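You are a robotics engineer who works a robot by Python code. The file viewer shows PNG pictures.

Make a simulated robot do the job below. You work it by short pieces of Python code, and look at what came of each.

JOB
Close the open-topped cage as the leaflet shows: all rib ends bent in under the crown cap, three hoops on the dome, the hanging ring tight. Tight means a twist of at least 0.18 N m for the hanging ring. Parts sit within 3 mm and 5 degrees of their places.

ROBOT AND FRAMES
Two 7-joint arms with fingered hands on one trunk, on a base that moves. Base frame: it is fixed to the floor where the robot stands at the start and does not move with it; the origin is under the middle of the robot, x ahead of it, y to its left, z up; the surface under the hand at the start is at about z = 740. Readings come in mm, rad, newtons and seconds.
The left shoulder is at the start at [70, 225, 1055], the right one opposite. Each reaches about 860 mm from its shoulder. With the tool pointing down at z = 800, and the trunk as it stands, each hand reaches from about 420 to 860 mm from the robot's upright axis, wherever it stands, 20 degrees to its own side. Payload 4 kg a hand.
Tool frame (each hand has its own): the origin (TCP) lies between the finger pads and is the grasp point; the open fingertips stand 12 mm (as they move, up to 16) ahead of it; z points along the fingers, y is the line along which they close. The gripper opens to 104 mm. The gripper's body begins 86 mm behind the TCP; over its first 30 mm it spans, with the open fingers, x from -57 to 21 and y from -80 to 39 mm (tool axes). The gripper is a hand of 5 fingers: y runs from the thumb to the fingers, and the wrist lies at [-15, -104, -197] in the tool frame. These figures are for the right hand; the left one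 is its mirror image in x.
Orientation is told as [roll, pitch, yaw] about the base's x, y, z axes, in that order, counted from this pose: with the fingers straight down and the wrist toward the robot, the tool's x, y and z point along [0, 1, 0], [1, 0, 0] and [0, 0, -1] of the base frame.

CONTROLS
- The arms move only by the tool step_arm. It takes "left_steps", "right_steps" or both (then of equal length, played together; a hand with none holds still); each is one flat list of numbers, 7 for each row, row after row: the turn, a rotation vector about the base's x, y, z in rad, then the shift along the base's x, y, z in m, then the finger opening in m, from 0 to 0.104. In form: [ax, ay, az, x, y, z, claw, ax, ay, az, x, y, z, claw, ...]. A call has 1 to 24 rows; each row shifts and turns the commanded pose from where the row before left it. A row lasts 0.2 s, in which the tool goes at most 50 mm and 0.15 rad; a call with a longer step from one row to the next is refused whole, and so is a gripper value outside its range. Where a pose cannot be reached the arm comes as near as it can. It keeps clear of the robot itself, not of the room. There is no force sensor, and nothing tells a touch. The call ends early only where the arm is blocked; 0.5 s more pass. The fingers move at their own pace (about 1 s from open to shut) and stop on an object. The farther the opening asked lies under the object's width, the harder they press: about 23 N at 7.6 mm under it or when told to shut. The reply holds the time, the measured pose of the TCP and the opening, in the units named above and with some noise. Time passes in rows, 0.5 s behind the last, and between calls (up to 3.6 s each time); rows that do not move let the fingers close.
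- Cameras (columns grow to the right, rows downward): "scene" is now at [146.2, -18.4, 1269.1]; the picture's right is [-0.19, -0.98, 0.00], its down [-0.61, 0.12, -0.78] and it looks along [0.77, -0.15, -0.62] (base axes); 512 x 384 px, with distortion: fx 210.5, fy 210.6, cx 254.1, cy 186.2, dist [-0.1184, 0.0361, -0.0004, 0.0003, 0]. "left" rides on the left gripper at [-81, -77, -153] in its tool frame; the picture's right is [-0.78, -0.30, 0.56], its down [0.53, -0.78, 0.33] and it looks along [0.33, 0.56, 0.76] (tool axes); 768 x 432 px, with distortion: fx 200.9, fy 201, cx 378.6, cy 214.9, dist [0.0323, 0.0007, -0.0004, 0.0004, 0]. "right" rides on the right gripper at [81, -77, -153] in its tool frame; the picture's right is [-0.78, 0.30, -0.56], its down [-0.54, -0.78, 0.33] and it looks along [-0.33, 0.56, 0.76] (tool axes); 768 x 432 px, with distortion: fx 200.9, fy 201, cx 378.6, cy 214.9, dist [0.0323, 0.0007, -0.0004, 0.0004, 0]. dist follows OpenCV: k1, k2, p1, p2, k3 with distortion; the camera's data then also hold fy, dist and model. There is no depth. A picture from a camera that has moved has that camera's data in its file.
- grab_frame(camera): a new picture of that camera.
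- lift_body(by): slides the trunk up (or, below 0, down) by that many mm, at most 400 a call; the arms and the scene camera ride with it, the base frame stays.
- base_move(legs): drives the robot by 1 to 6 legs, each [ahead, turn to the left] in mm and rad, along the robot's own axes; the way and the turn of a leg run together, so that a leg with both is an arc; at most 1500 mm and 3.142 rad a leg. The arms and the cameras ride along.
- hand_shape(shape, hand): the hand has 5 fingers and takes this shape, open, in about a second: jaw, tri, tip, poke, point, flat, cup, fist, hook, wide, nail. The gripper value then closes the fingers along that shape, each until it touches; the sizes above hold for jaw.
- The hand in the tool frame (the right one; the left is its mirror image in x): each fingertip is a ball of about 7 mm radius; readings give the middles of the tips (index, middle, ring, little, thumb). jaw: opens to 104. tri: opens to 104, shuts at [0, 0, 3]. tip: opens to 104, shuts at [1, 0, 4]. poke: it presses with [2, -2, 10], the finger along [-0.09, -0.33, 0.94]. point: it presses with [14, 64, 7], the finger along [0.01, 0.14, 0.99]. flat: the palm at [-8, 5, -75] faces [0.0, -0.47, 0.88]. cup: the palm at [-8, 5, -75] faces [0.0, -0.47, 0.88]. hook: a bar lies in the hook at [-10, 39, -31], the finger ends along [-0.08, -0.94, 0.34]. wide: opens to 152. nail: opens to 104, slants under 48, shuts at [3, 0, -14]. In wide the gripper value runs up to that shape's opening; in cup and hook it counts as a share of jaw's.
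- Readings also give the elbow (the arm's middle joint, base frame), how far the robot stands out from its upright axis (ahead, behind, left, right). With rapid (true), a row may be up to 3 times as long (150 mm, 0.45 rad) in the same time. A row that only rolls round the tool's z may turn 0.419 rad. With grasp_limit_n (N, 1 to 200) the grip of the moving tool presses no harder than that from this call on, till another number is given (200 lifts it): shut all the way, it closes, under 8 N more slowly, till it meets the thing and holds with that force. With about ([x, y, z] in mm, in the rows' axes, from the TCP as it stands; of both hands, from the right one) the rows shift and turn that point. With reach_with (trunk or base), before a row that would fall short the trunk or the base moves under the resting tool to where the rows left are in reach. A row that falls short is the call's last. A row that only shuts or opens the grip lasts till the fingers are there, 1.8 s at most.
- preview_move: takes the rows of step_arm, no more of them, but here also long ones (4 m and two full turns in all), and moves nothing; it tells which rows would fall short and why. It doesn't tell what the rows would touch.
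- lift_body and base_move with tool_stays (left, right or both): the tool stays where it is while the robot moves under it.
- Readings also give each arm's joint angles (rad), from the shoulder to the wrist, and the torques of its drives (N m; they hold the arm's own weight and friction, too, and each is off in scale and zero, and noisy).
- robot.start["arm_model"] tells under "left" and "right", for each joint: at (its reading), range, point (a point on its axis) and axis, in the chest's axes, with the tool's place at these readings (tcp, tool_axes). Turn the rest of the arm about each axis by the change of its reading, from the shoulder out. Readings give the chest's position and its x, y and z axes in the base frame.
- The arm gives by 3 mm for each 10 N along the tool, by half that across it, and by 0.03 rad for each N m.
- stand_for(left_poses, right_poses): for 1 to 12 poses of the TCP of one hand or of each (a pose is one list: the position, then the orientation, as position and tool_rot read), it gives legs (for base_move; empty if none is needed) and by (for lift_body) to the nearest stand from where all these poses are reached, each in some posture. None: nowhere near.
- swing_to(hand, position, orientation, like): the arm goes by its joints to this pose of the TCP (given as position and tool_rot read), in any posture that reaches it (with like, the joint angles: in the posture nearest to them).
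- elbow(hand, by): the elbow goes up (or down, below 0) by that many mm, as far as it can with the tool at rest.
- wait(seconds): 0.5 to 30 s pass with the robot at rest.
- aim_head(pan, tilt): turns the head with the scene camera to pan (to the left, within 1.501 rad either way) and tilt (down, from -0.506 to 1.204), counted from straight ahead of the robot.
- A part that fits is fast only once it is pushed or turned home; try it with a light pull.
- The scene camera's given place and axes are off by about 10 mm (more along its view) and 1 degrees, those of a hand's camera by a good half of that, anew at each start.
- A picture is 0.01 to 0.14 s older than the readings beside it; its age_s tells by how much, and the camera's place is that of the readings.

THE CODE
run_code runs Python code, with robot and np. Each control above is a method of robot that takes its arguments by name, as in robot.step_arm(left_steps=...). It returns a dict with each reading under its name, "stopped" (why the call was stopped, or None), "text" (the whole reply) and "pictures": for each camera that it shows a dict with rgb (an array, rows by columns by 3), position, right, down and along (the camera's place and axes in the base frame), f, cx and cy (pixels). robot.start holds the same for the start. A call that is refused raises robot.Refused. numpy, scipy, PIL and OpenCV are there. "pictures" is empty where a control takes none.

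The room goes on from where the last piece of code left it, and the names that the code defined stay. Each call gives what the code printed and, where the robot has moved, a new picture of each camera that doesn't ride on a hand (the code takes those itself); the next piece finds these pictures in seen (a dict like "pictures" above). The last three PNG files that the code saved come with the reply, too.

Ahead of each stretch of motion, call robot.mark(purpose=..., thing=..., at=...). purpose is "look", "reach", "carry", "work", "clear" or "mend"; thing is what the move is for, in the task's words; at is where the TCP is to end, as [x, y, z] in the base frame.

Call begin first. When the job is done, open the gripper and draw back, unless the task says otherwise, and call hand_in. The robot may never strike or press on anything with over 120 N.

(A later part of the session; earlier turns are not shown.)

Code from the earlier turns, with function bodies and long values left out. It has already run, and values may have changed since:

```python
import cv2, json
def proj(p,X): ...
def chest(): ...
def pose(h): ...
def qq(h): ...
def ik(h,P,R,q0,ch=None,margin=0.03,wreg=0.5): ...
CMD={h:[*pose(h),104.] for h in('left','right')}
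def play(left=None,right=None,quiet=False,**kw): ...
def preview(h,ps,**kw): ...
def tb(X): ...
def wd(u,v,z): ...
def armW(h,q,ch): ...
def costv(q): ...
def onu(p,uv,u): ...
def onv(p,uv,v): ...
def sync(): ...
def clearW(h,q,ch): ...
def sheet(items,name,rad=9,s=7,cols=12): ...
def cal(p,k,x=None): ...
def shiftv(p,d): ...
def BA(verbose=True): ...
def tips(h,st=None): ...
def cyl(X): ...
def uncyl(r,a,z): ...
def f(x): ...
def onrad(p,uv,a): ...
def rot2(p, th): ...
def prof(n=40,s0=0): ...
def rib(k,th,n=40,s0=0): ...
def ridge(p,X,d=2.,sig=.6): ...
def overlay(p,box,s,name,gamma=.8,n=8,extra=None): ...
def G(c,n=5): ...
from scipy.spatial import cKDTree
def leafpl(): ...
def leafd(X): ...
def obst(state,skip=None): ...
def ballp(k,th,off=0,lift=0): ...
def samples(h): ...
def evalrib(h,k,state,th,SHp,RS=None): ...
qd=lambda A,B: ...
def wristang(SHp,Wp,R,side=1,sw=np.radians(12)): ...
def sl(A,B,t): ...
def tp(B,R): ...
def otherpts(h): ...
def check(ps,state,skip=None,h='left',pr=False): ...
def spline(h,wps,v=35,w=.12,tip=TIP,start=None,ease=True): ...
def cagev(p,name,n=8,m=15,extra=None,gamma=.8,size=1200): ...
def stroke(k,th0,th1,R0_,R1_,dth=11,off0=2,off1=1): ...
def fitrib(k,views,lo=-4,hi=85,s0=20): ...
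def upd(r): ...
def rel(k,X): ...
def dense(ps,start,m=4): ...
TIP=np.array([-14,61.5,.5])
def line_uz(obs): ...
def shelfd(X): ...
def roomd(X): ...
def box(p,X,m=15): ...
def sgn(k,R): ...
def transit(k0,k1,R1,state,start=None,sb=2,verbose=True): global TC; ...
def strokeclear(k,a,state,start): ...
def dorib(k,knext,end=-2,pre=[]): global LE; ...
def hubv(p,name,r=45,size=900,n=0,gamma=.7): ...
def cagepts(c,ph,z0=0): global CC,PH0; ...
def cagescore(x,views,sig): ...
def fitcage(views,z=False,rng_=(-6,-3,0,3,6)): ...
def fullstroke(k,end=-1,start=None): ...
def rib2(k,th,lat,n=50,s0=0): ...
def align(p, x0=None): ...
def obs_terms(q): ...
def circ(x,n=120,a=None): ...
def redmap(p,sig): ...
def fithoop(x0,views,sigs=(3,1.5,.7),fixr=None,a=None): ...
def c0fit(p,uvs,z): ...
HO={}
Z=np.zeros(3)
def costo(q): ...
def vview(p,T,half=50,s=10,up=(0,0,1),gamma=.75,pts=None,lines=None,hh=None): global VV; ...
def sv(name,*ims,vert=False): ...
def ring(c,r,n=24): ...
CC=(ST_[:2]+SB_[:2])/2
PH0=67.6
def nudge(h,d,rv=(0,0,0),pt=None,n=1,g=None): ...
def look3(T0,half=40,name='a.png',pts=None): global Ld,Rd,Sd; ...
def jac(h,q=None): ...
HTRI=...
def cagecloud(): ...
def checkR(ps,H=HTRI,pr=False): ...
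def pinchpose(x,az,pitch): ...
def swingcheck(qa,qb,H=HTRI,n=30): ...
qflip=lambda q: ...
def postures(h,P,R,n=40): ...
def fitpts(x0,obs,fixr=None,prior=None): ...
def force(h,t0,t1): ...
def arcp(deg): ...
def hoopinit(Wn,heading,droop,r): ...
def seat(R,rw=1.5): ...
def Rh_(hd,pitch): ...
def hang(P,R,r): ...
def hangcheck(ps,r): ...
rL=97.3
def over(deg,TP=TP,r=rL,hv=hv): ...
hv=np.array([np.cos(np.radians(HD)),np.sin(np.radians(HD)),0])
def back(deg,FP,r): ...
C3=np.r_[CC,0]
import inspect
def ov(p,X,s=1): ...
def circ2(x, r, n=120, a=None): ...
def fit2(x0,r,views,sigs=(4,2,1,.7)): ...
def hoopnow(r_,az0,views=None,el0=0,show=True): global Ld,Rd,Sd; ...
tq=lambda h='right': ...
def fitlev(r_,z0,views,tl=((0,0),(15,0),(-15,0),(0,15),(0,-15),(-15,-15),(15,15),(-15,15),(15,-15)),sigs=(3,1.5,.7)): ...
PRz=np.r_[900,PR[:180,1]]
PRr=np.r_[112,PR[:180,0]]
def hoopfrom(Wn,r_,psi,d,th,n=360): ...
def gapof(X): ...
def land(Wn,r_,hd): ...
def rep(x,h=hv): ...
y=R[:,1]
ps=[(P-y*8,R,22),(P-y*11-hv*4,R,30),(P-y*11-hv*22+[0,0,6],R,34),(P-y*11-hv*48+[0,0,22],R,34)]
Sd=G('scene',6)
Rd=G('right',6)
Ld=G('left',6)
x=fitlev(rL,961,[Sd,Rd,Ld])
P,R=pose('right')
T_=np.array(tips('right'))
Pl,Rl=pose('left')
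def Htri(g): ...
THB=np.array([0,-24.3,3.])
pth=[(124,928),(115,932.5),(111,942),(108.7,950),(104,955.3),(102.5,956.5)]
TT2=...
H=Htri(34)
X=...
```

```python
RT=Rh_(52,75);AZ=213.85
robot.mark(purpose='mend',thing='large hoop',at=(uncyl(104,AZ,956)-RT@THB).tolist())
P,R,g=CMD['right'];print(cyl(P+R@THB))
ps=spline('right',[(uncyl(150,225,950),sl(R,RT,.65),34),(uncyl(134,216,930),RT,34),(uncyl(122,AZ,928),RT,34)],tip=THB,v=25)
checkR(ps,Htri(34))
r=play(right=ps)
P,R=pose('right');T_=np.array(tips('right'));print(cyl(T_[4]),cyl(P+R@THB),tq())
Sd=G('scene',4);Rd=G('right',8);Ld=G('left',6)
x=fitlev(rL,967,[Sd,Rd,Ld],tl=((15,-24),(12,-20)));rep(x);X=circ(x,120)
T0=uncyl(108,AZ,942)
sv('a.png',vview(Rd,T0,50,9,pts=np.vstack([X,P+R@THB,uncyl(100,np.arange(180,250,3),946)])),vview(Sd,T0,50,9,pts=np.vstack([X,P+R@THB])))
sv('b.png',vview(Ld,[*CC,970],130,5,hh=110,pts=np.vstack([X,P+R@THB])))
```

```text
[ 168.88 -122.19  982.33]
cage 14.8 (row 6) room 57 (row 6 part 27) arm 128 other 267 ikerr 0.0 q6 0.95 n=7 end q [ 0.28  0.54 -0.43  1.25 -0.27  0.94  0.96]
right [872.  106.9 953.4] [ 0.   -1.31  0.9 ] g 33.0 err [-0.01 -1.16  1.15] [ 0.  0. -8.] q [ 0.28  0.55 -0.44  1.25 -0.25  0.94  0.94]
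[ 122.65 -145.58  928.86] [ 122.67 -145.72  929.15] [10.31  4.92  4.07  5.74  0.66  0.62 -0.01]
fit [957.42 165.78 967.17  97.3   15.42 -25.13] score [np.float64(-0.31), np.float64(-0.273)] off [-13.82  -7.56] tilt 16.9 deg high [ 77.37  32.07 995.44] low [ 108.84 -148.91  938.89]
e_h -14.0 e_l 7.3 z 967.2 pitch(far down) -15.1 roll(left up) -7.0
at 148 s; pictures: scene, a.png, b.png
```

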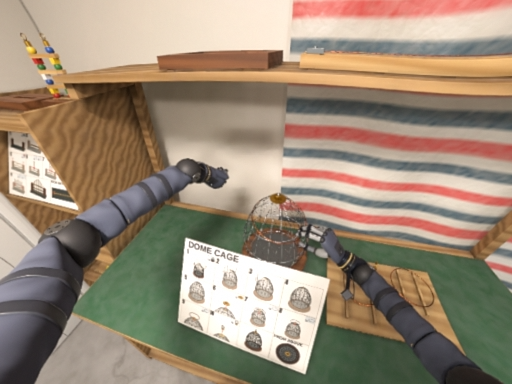

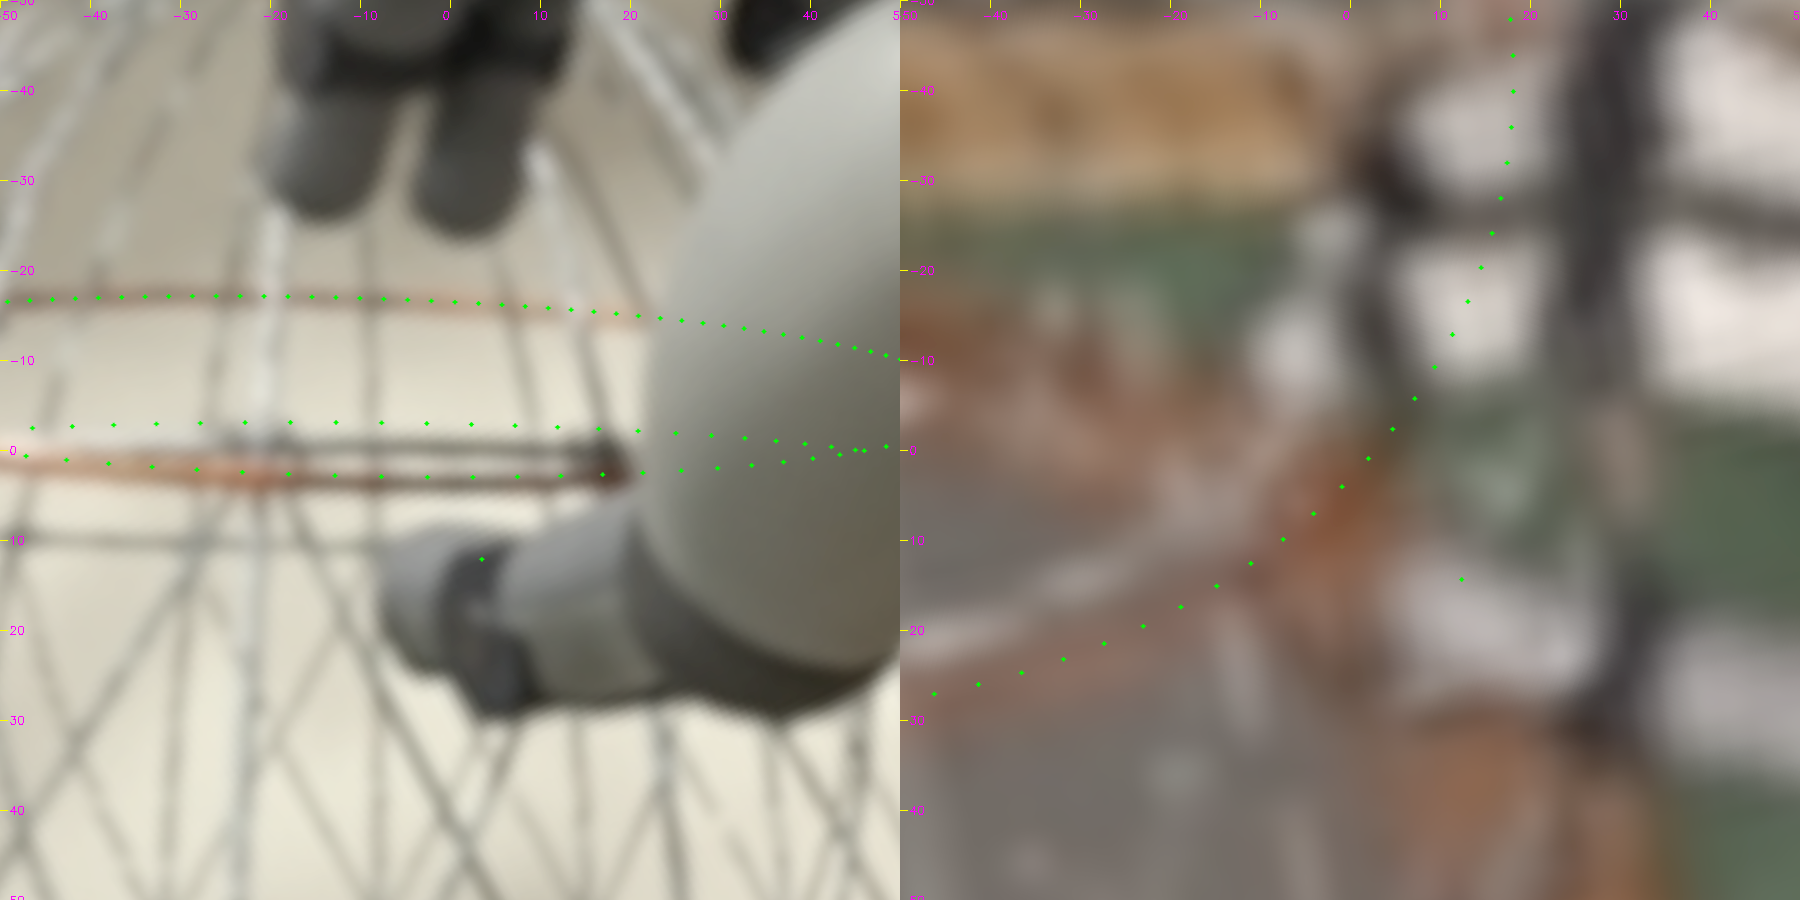

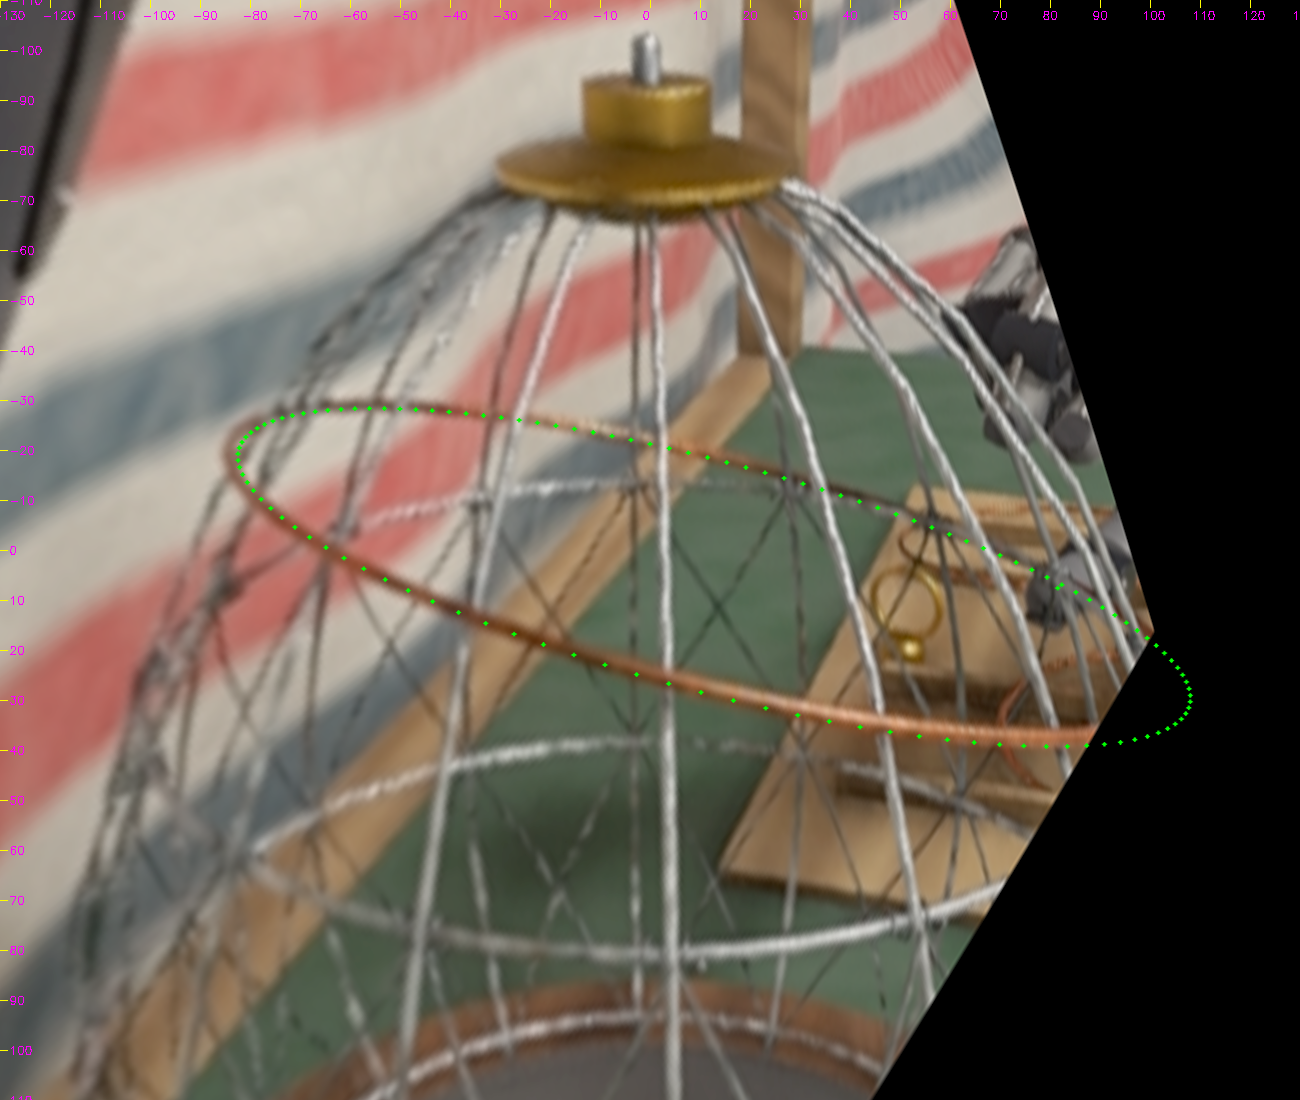

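```python
t_a=tq().copy()
ps=spline('right',[(uncyl(r_,AZ,z_),RT,34) for r_,z_ in((115,932),(112,942),(109.8,950.5),(106,956))],tip=THB,v=7)
r=play(right=ps)
P,R=pose('right');print(cyl(P+R@THB),tq()-t_a,force('right',t_a,tq()))
Sd=G('scene',4);Rd=G('right',8);Ld=G('left',6)
x=fitlev(rL,963,[Sd,Rd,Ld]);rep(x,-uncyl(1,AZ,0)+C3);X=circ(x,120)
T0=uncyl(100,AZ,955)
sv('a.png',vview(Rd,T0,50,9,pts=np.vstack([X,P+R@THB,uncyl(100,np.arange(180,250,3),946)])),vview(Sd,[*CC,960],140,9*50/140,pts=X[::2]))
sv('b.png',vview(Ld,[*CC,970],130,5,hh=110,pts=np.vstack([X[::2],P+R@THB])))
```

```text
right [885.2 116.2 978.9] [ 0.01 -1.31  0.9 ] g 33.2 err [-0.1  -0.77 -1.35] [-1.  2. -7.] q [ 0.33  0.56 -0.46  1.31 -0.25  0.86  0.98]
[ 106.57 -145.86  954.66] [ 0.17 -0.33  0.95  0.14  0.07  0.02 -0.04] [-0.42  0.32 -0.74]
fit [969.74 171.7  961.55  97.3   -1.21  -3.01] score [np.float64(-0.344), np.float64(-0.344), np.float64(-0.344), np.float64(-0.344)] off [-1.5  -1.64] tilt 1.9 deg high [ 96.49 -23.24 964.71] low [ 98.05 159.22 958.39]
e_h -2.2 e_l -0.5 z 961.6 pitch(far down) -1.0 roll(left up) -1.5
at 150 s; pictures: scene, a.png, b.png
```

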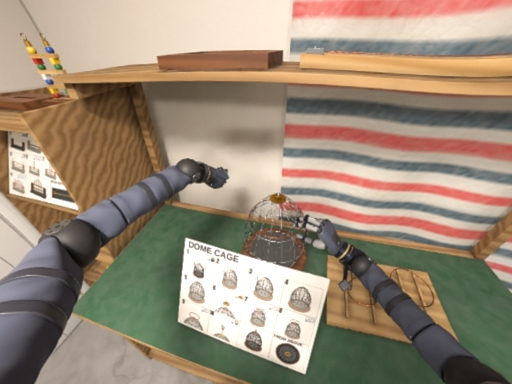

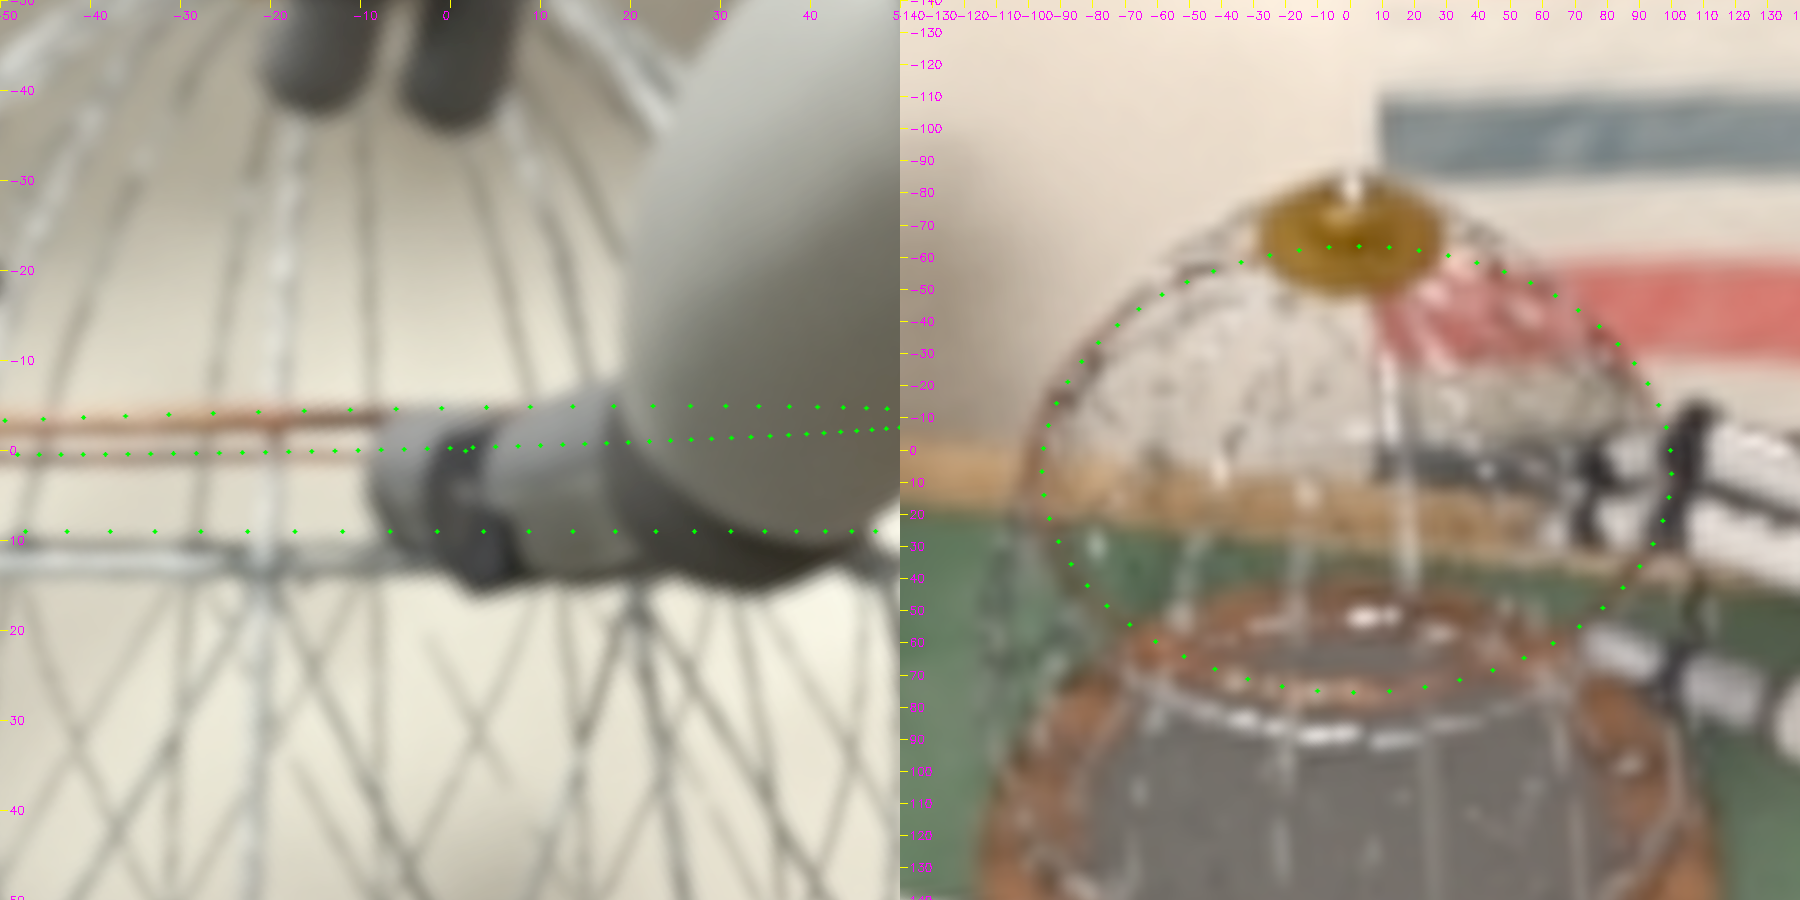

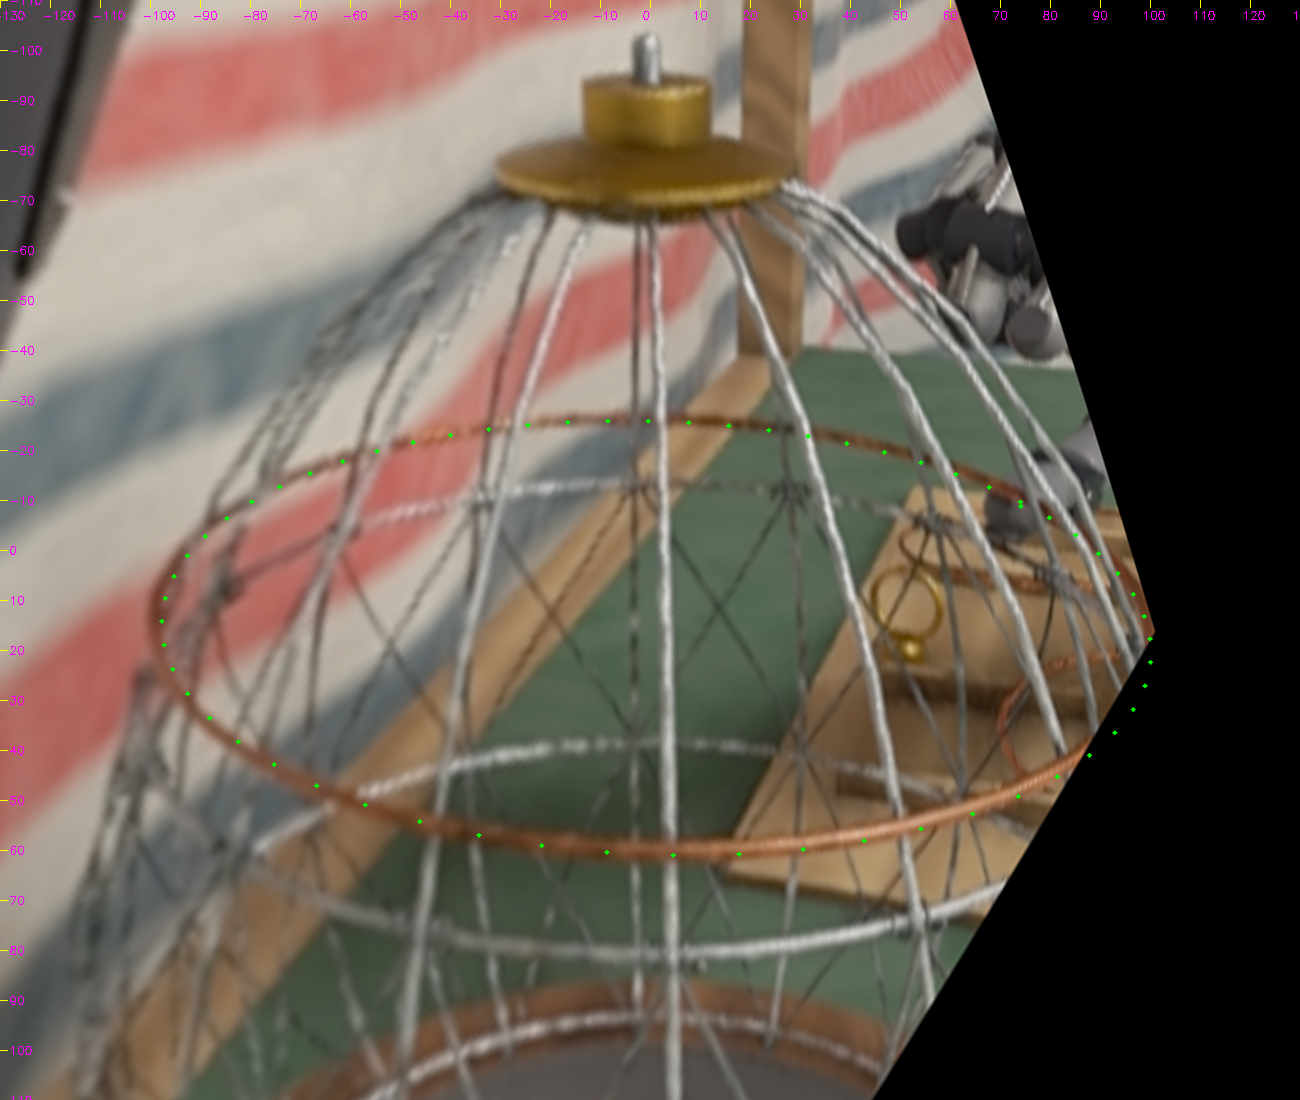

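```python
def unwrap(p,z0=930,z1=985,s=4,da=.25,off=2.0,gam=.7,az=(0,360)):
    A,Zz=np.meshgrid(np.arange(az[0],az[1],da),np.arange(z1,z0,-1/s));Rr=np.interp(Zz,PRz,PRr)+off
    X=uncyl(Rr.ravel(),A.ravel(),Zz.ravel());uv=proj(p,X).reshape(*A.shape,2).astype(np.float32)
    im=cv2.remap(p['rgb'],uv[...,0],uv[...,1],cv2.INTER_CUBIC);im=(255*(im/255.)**gam).astype(np.uint8)
    for a in range(az[0],az[1],30): x=int((a-az[0])/da);cv2.line(im,(x,0),(x,8),(255,255,0),1);cv2.putText(im,str(a),(x+2,18),0,.4,(255,0,255),1)
    for z in range(int(z0//10*10+10),int(z1),10):
        y=int((z1-z)*s)
        for x in range(0,im.shape[1],120): cv2.line(im,(x,y),(x+8,y),(0,255,0),1)
        cv2.putText(im,str(z),(10,y+4),0,.4,(255,0,255),1)
    return im
Rd=G('right',10);Ld=G('left',10);Sd=G('scene',10)
print(cyl(Rd['position']),cyl(Ld['position']),cyl(Sd['position']))
sv('a.png',np.vstack([unwrap(p,s=5,da=.2) for p in(Ld,Rd,Sd)]))
sv('b.png',vview(Rd,[*CC,975],130,6.5,hh=90))
```

```text
[ 295.7  -152.49  946.26] [ 331.19   88.8  1113.16] [ 560.4   168.61 1484.48]
at 150 s; pictures: a.png, b.png
```

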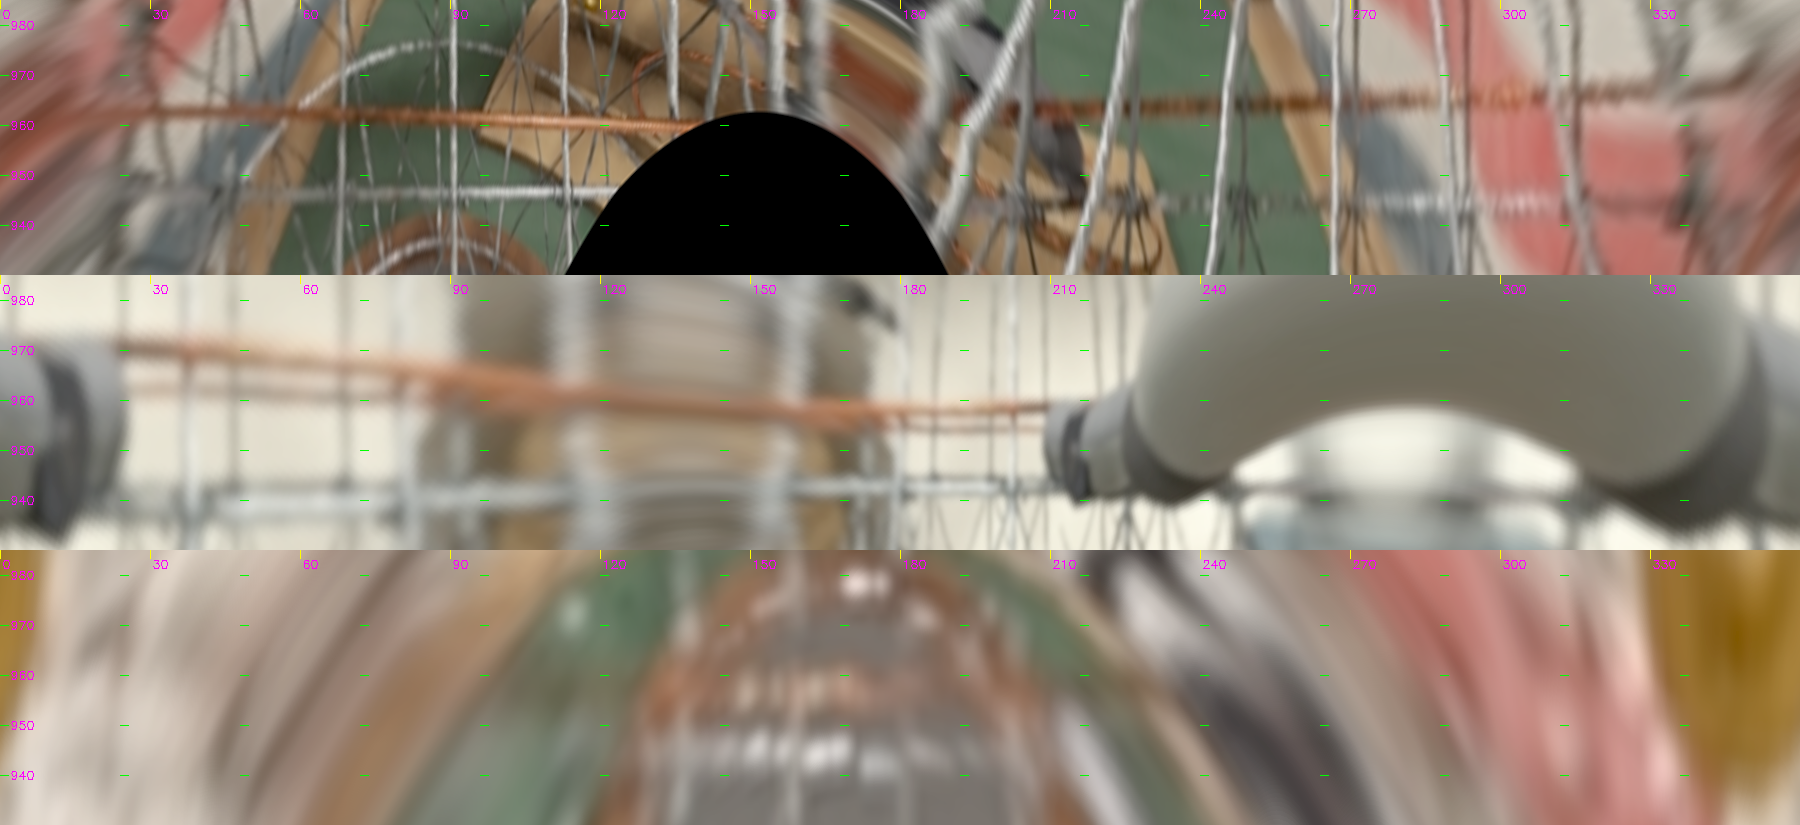

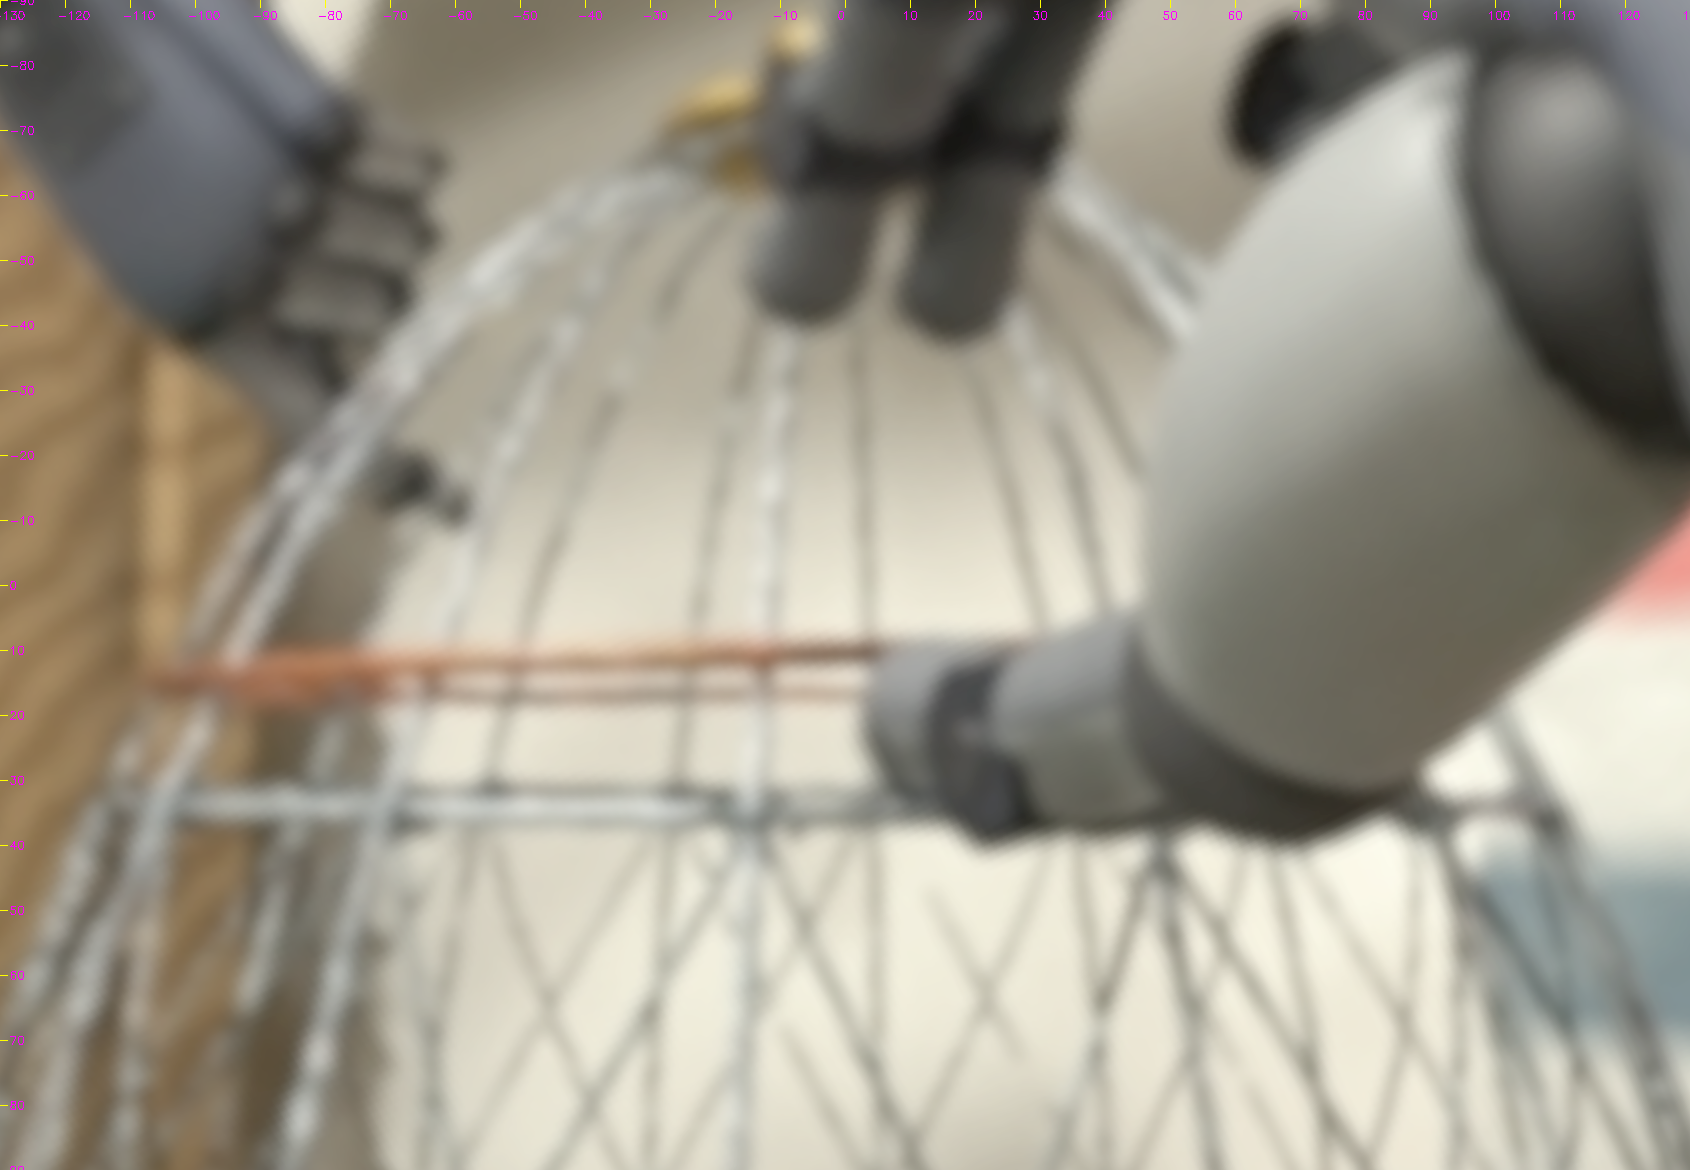

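```python
robot.mark(purpose='clear',thing='large hoop',at=(uncyl(165,225,958)-RT@THB).tolist())
ps=spline('right',[(uncyl(111,AZ,954),RT,34)],tip=THB,v=7)
ps+=spline('right',[(uncyl(130,216,954),RT,34),(uncyl(165,225,958),Rh_(55,66),30)],tip=THB,v=25,start=ps[-1])
checkR(ps,Htri(34))
r=play(right=ps)
Sd=G('scene',8);Rd=G('right',8);Ld=G('left',8)
x=fitlev(rL,961,[Sd,Rd,Ld],tl=((0,0),(5,5),(-5,-5)));X=circ(x,60);xL=x
sv('a.png',np.vstack([unwrap(p,s=5,da=.2) for p in(Ld,Rd,Sd)]))
sv('b.png',vview(Rd,[*CC,975],130,4,hh=100),vview(Ld,[*CC,975],110,4,hh=100))
sv('c.png',vview(Sd,[760,-220,760],260,2.2,hh=170))
```

```text
cage 5.5 (row 0) room 46 (row 0 part 27) arm 121 other 250 ikerr 0.0 q6 0.88 n=5 end q [ 0.3   0.78 -0.49  1.4  -0.27  0.86  1.14]
right [858.2  62.5 982. ] [-0.   -1.16  0.96] g 30.4 err [-0.47 -0.02  0.58] [ 3. -3. -5.] q [ 0.29  0.77 -0.47  1.4  -0.29  0.85  1.14]
fit [969.5  171.32 961.24  97.3   -1.52  -2.58] score [np.float64(-0.347), np.float64(-0.347), np.float64(-0.347)] off [-1.75 -2.02] tilt 1.7 deg high [ 96.81 -32.06 964.16] low [ 97.77 151.04 958.33]
at 152 s; pictures: scene, a.png, b.png, c.png
```

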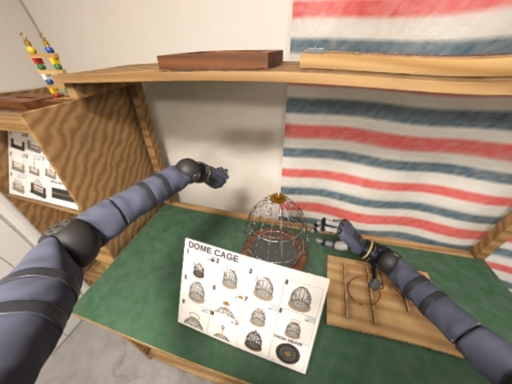

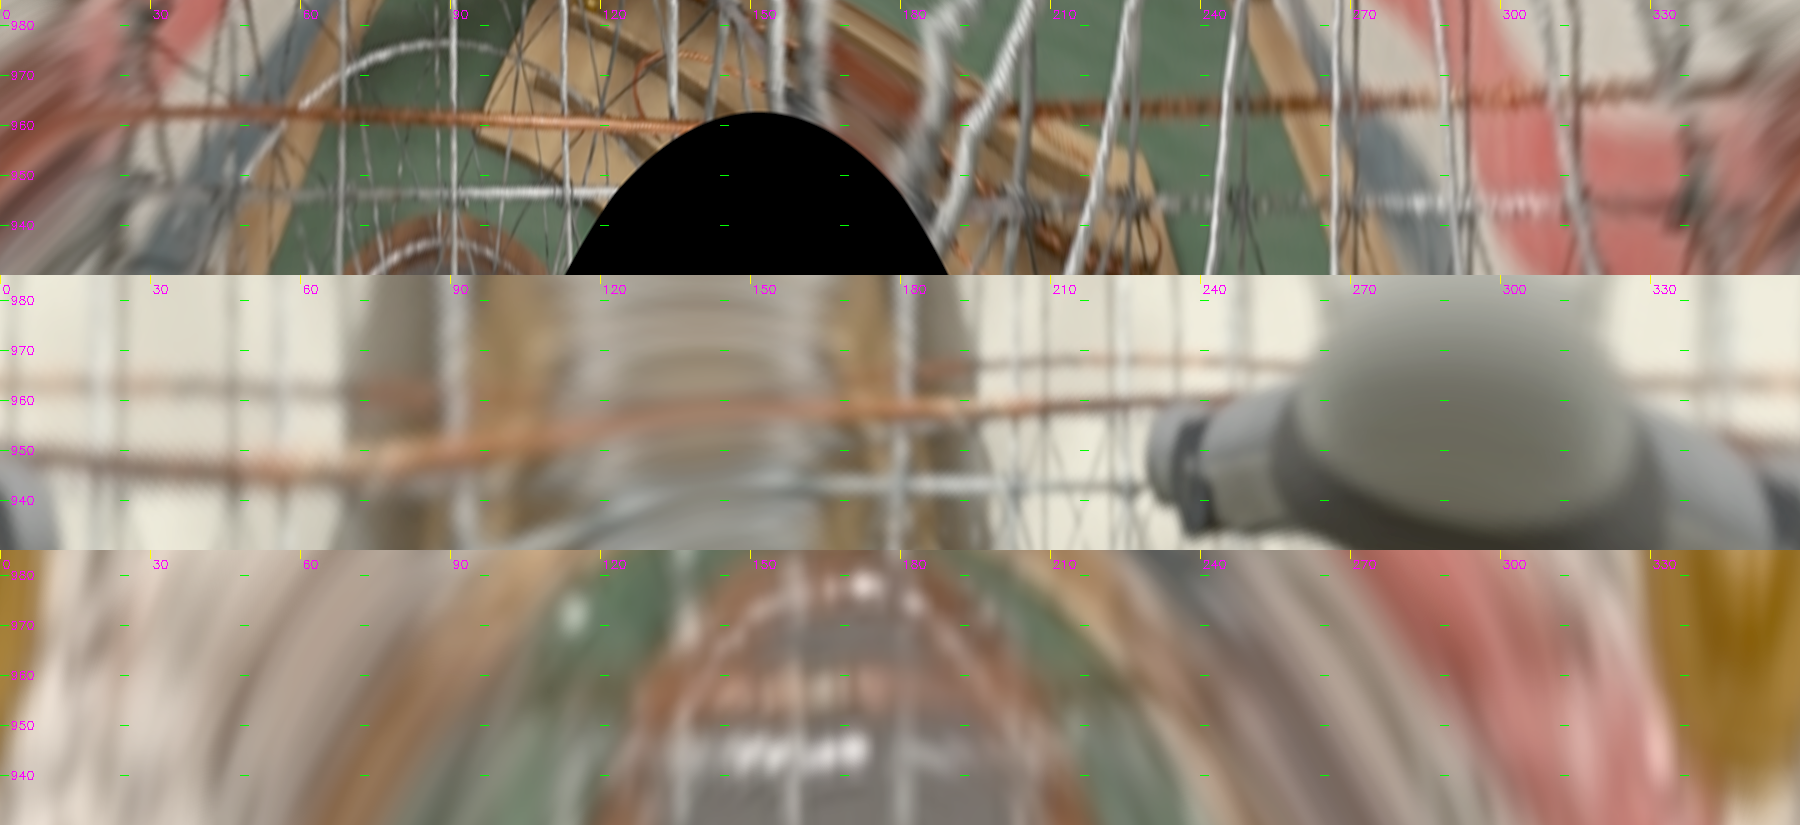

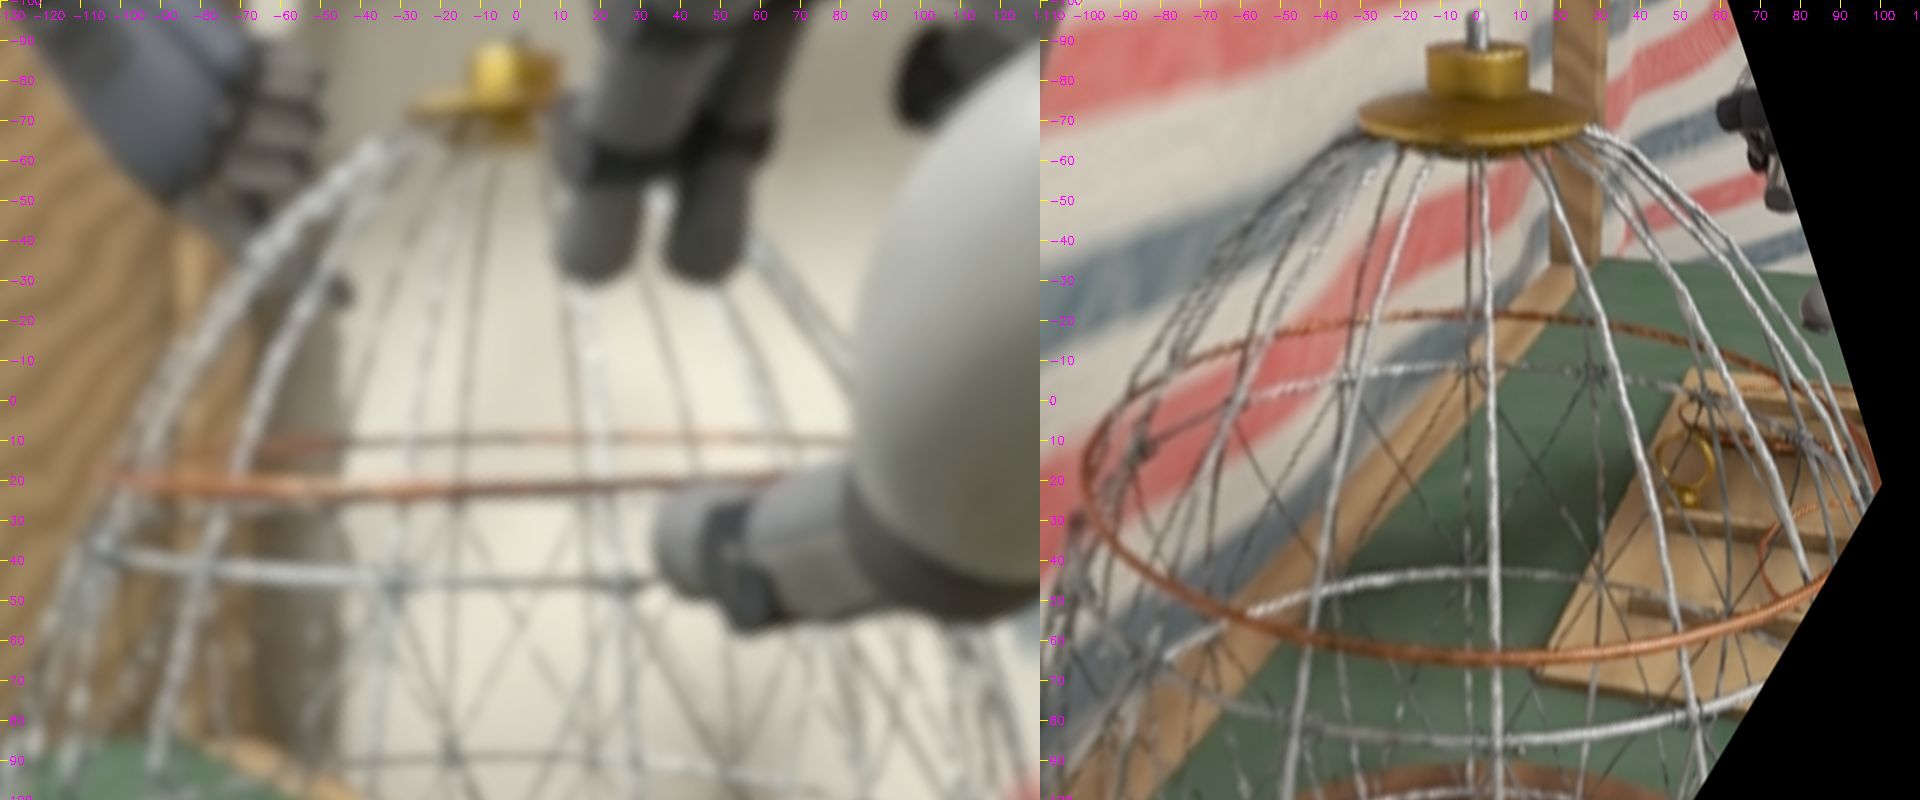

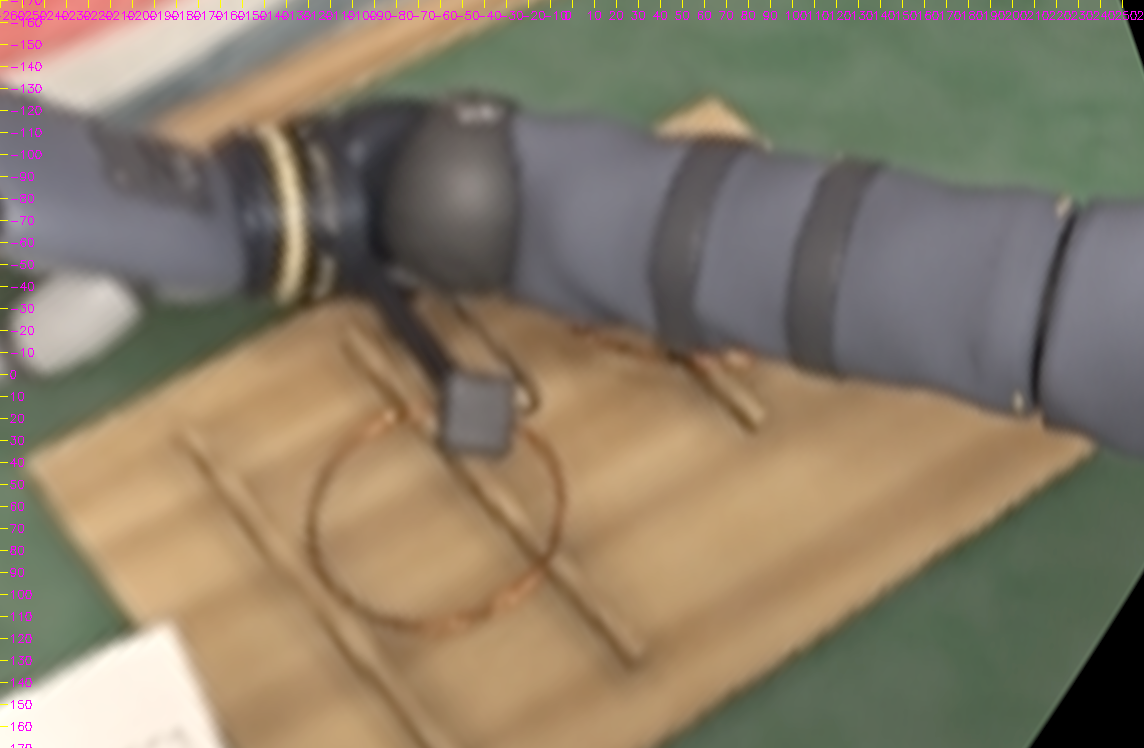

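```python
XM=circ(HO['M'],360);hi=XM[XM[:,2].argmax()];print(hi,tb(hi),wd([345,540,750]) if True else 0)
P,R,g=CMD['right'];RM=Rh_(96,0)
robot.mark(purpose='reach',thing='medium hoop',at=[hi[0],hi[1],765])
ps=spline('right',[([835,-10,975],sl(R,RM,.25),28),([790,-140,930],sl(R,RM,.7),24),([hi[0]+3,hi[1]+12,860],sl(R,RM,.97),22),([hi[0],hi[1],822],RM,22)],tip=Z,v=42)
checkR(ps,Htri(26));print(preview('right',ps))
```

```text
Traceback (most recent call last):
  File "code118", line 1, in <module>
    XM=circ(HO['M'],360);hi=XM[XM[:,2].argmax()];print(hi,tb(hi),wd([345,540,750]) if True else 0)
                                                                 ~~^^^^^^^^^^^^^^^
TypeError: wd() missing 2 required positional arguments: 'v' and 'z'
at 152 s; pictures: none, as the robot has not moved
```

```python
XM=circ(HO['M'],360);hi=XM[XM[:,2].argmax()];print(hi,tb(hi),wd(345,540,750))
P,R,g=CMD['right'];RM=Rh_(96,0)
ps=spline('right',[([835,-10,975],sl(R,RM,.25),28),([790,-140,930],sl(R,RM,.7),24),([hi[0]+3,hi[1]+12,860],sl(R,RM,.97),22),([hi[0],hi[1],822],RM,22)],tip=Z,v=42)
checkR(ps,Htri(26));print(preview('right',ps))
```

```text
[ 746.59 -236.87  772.97] [358.61 432.64 772.97] [ 767.82 -130.76  750.  ]
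cage 74.6 (row 0) room 79 (row 12 part 4) arm 202 other 326 ikerr 0.0 q6 1.59 n=13 end q [ 0.84  0.96 -0.99  0.66 -1.23  1.58  0.97]
every row is in reach
right fingertips at the last pose, as now bent (base frame): [[736.0, -216.0, 818.0], [753.0, -214.0, 818.0], [772.0, -241.0, 877.0], [784.0, -241.0, 884.0], [749.0, -261.0, 819.0]]
at 152 s; pictures: scene
```

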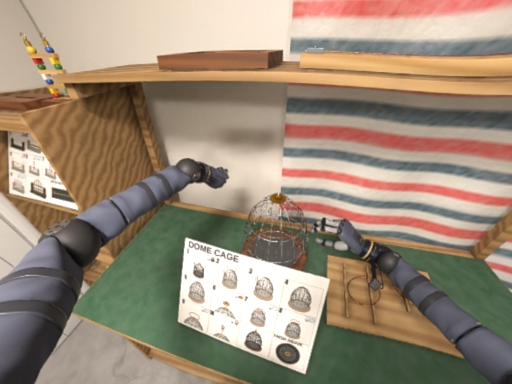

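```python
print([j['range'] for j in robot.start['arm_model']['right']['joints']] if 'joints' in robot.start['arm_model']['right'] else robot.start['arm_model']['right'])
for hd in(96,85,75,65):
    for pitch in(0,12):
        a=hd;Xg=circ(HO['M'],a=[a])[0];q,e=ik('right',Xg+[0,0,-6],Rh_(hd,pitch),np.array([0.84,0.96,-0.99,0.66,-1.23,1.58,0.97]));print(hd,pitch,Xg,q,round(e,1))
```

```text
{'at': [1.52856, 0.96429, -0.74316, 1.78024, -1.89909, 1.86104, -2.53335], 'range': [[-1.15192, 2.96706], [-0.40143, 2.56563], [-2.56563, 2.56563], [0.03491, 2.51327], [-2.86234, 2.86234], [-2.00713, 2.00713], [-3.00197, 3.00197]], 'point': [[69.8, -154.9, 0.1], [69.8, -224.9, 0.1], [126.2, -306.3, -2.3], [269.5, -488.4, 6.4], [328.2, -448.5, 78.5], [424.1, -333.0, 226.5], [457.2, -332.9, 182.6]], 'axis': [[0.0, -1.0, 0.0001], [-0.042, -0.0001, -0.9991], [0.5694, -0.8217, -0.0239], [-0.5761, -0.4196, 0.7014], [0.4552, 0.5481, 0.7017], [-0.457, 0.8202, -0.3442], [0.6019, 0.0002, -0.7986]], 'slides': [False, False, False, False, False, False, False], 'tcp': [528.6, -317.9, 29.2], 'tool_axes': [[-0.0007, 1.0, -0.0003], [1.0, 0.0007, 0.0001], [0.0001, -0.0003, -1.0]]}
96 0 [ 749.22 -236.54  772.96] [ 0.94  0.7  -1.06  0.13 -1.26  1.6   0.68] 1.2
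96 12 [ 749.22 -236.54  772.96] [ 0.91  0.73 -1.19  0.12 -1.    1.66  0.64] 26.9
85 0 [ 763.79 -236.39  772.65] [ 0.92  0.71 -1.    0.14 -1.24  1.52  0.83] 0.1
85 12 [ 763.79 -236.39  772.65] [ 0.89  0.74 -1.08  0.12 -0.99  1.59  0.77] 23.0
75 0 [ 776.83 -238.64  771.98] [ 0.86  0.77 -0.95  0.28 -1.19  1.42  1.03] 0.0
75 12 [ 776.83 -238.64  771.98] [ 0.86  0.74 -0.95  0.12 -1.01  1.52  0.88] 18.6
65 0 [ 789.27 -243.09  770.97] [ 0.82  0.81 -0.91  0.36 -1.15  1.31  1.19] 0.0
65 12 [ 789.27 -243.09  770.97] [ 0.84  0.75 -0.9   0.13 -0.97  1.43  0.98] 13.6
at 152 s; pictures: none, as the robot has not moved
```

```python
for hd in(96,85,75):
    for pitch in(-6,-10,-15):
        a=hd;Xg=circ(HO['M'],a=[a])[0];q,e=ik('right',Xg+[0,0,-6],Rh_(hd,pitch),np.array([0.84,0.96,-0.99,0.66,-1.23,1.58,0.97]));print(hd,pitch,Xg,q,round(e,1))
print(chest())
```

```text
96 -6 [ 749.22 -236.54  772.96] [ 0.81  0.88 -1.03  0.58 -1.29  1.44  0.93] 0.0
96 -10 [ 749.22 -236.54  772.96] [ 0.78  0.93 -1.04  0.73 -1.33  1.37  1.03] 0.0
96 -15 [ 749.22 -236.54  772.96] [ 0.76  0.97 -1.06  0.86 -1.4   1.29  1.14] 0.0
85 -6 [ 763.79 -236.39  772.65] [ 0.8   0.87 -1.    0.57 -1.26  1.37  1.08] 0.0
85 -10 [ 763.79 -236.39  772.65] [ 0.78  0.91 -1.02  0.7  -1.31  1.3   1.17] 0.0
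85 -15 [ 763.79 -236.39  772.65] [ 0.77  0.95 -1.05  0.82 -1.39  1.24  1.29] 0.0
75 -6 [ 776.83 -238.64  771.98] [ 0.79  0.87 -0.98  0.56 -1.24  1.29  1.21] 0.0
75 -10 [ 776.83 -238.64  771.98] [ 0.78  0.9  -1.    0.67 -1.29  1.24  1.31] 0.0
75 -15 [ 776.83 -238.64  771.98] [ 0.78  0.93 -1.04  0.77 -1.38  1.19  1.42] 0.0
(array([ 291.5,  281.5, 1253.5]), array([[ 1.  ,  0.02,  0.  ],
       [-0.02,  1.  , -0.  ],
       [-0.  ,  0.  ,  1.  ]]))
at 152 s; pictures: none, as the robot has not moved
```

```python
RM=Rh_(88,-7);Xg=circ(HO['M'],a=[88])[0];P,R,g=CMD['right']
robot.mark(purpose='reach',thing='medium hoop',at=[Xg[0],Xg[1],766])
ps=spline('right',[([838,-10,975],sl(R,RM,.25),28),([797,-140,925],sl(R,RM,.7),24),([Xg[0]+3,Xg[1]+10,850],sl(R,RM,.97),22),([Xg[0],Xg[1],815],RM,22)],tip=Z,v=42)
checkR(ps,Htri(26))
r=play(right=ps)
Sd=G('scene',8);Rd=G('right',8)
xM,fv=fithoop(HO['M'],[Sd,Rd],sigs=(2,1,.7),fixr=76.0);print(xM,fv)
xM1,fv=fithoop(HO['M'],[Rd],sigs=(2,1,.7),fixr=76.0);print(xM1,fv)
X=circ(xM,72)
sv('a.png',ov(Rd,X,2))
sv('b.png',vview(Sd,[760,-260,760],170,3.5,hh=130,pts=X))
```

```text
cage 72.2 (row 0) room 68 (row 13 part 4) arm 199 other 324 ikerr 0.0 q6 1.43 n=14 end q [ 0.8   1.01 -1.    0.82 -1.27  1.4   1.2 ]
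right [ 757.4 -237.4  814.6] [-0.    0.12  1.54] g 21.6 err [-2.42 -1.24 -0.4 ] [-2. -1.  1.] q [ 0.81  1.01 -1.01  0.83 -1.26  1.39  1.19]
[ 756.4  -316.52  758.28   76.     16.29    0.21] -0.22859561443328857
[ 756.32 -316.42  759.28   76.     16.94    1.25] -0.1790352463722229
at 155 s; pictures: scene, a.png, b.png
```

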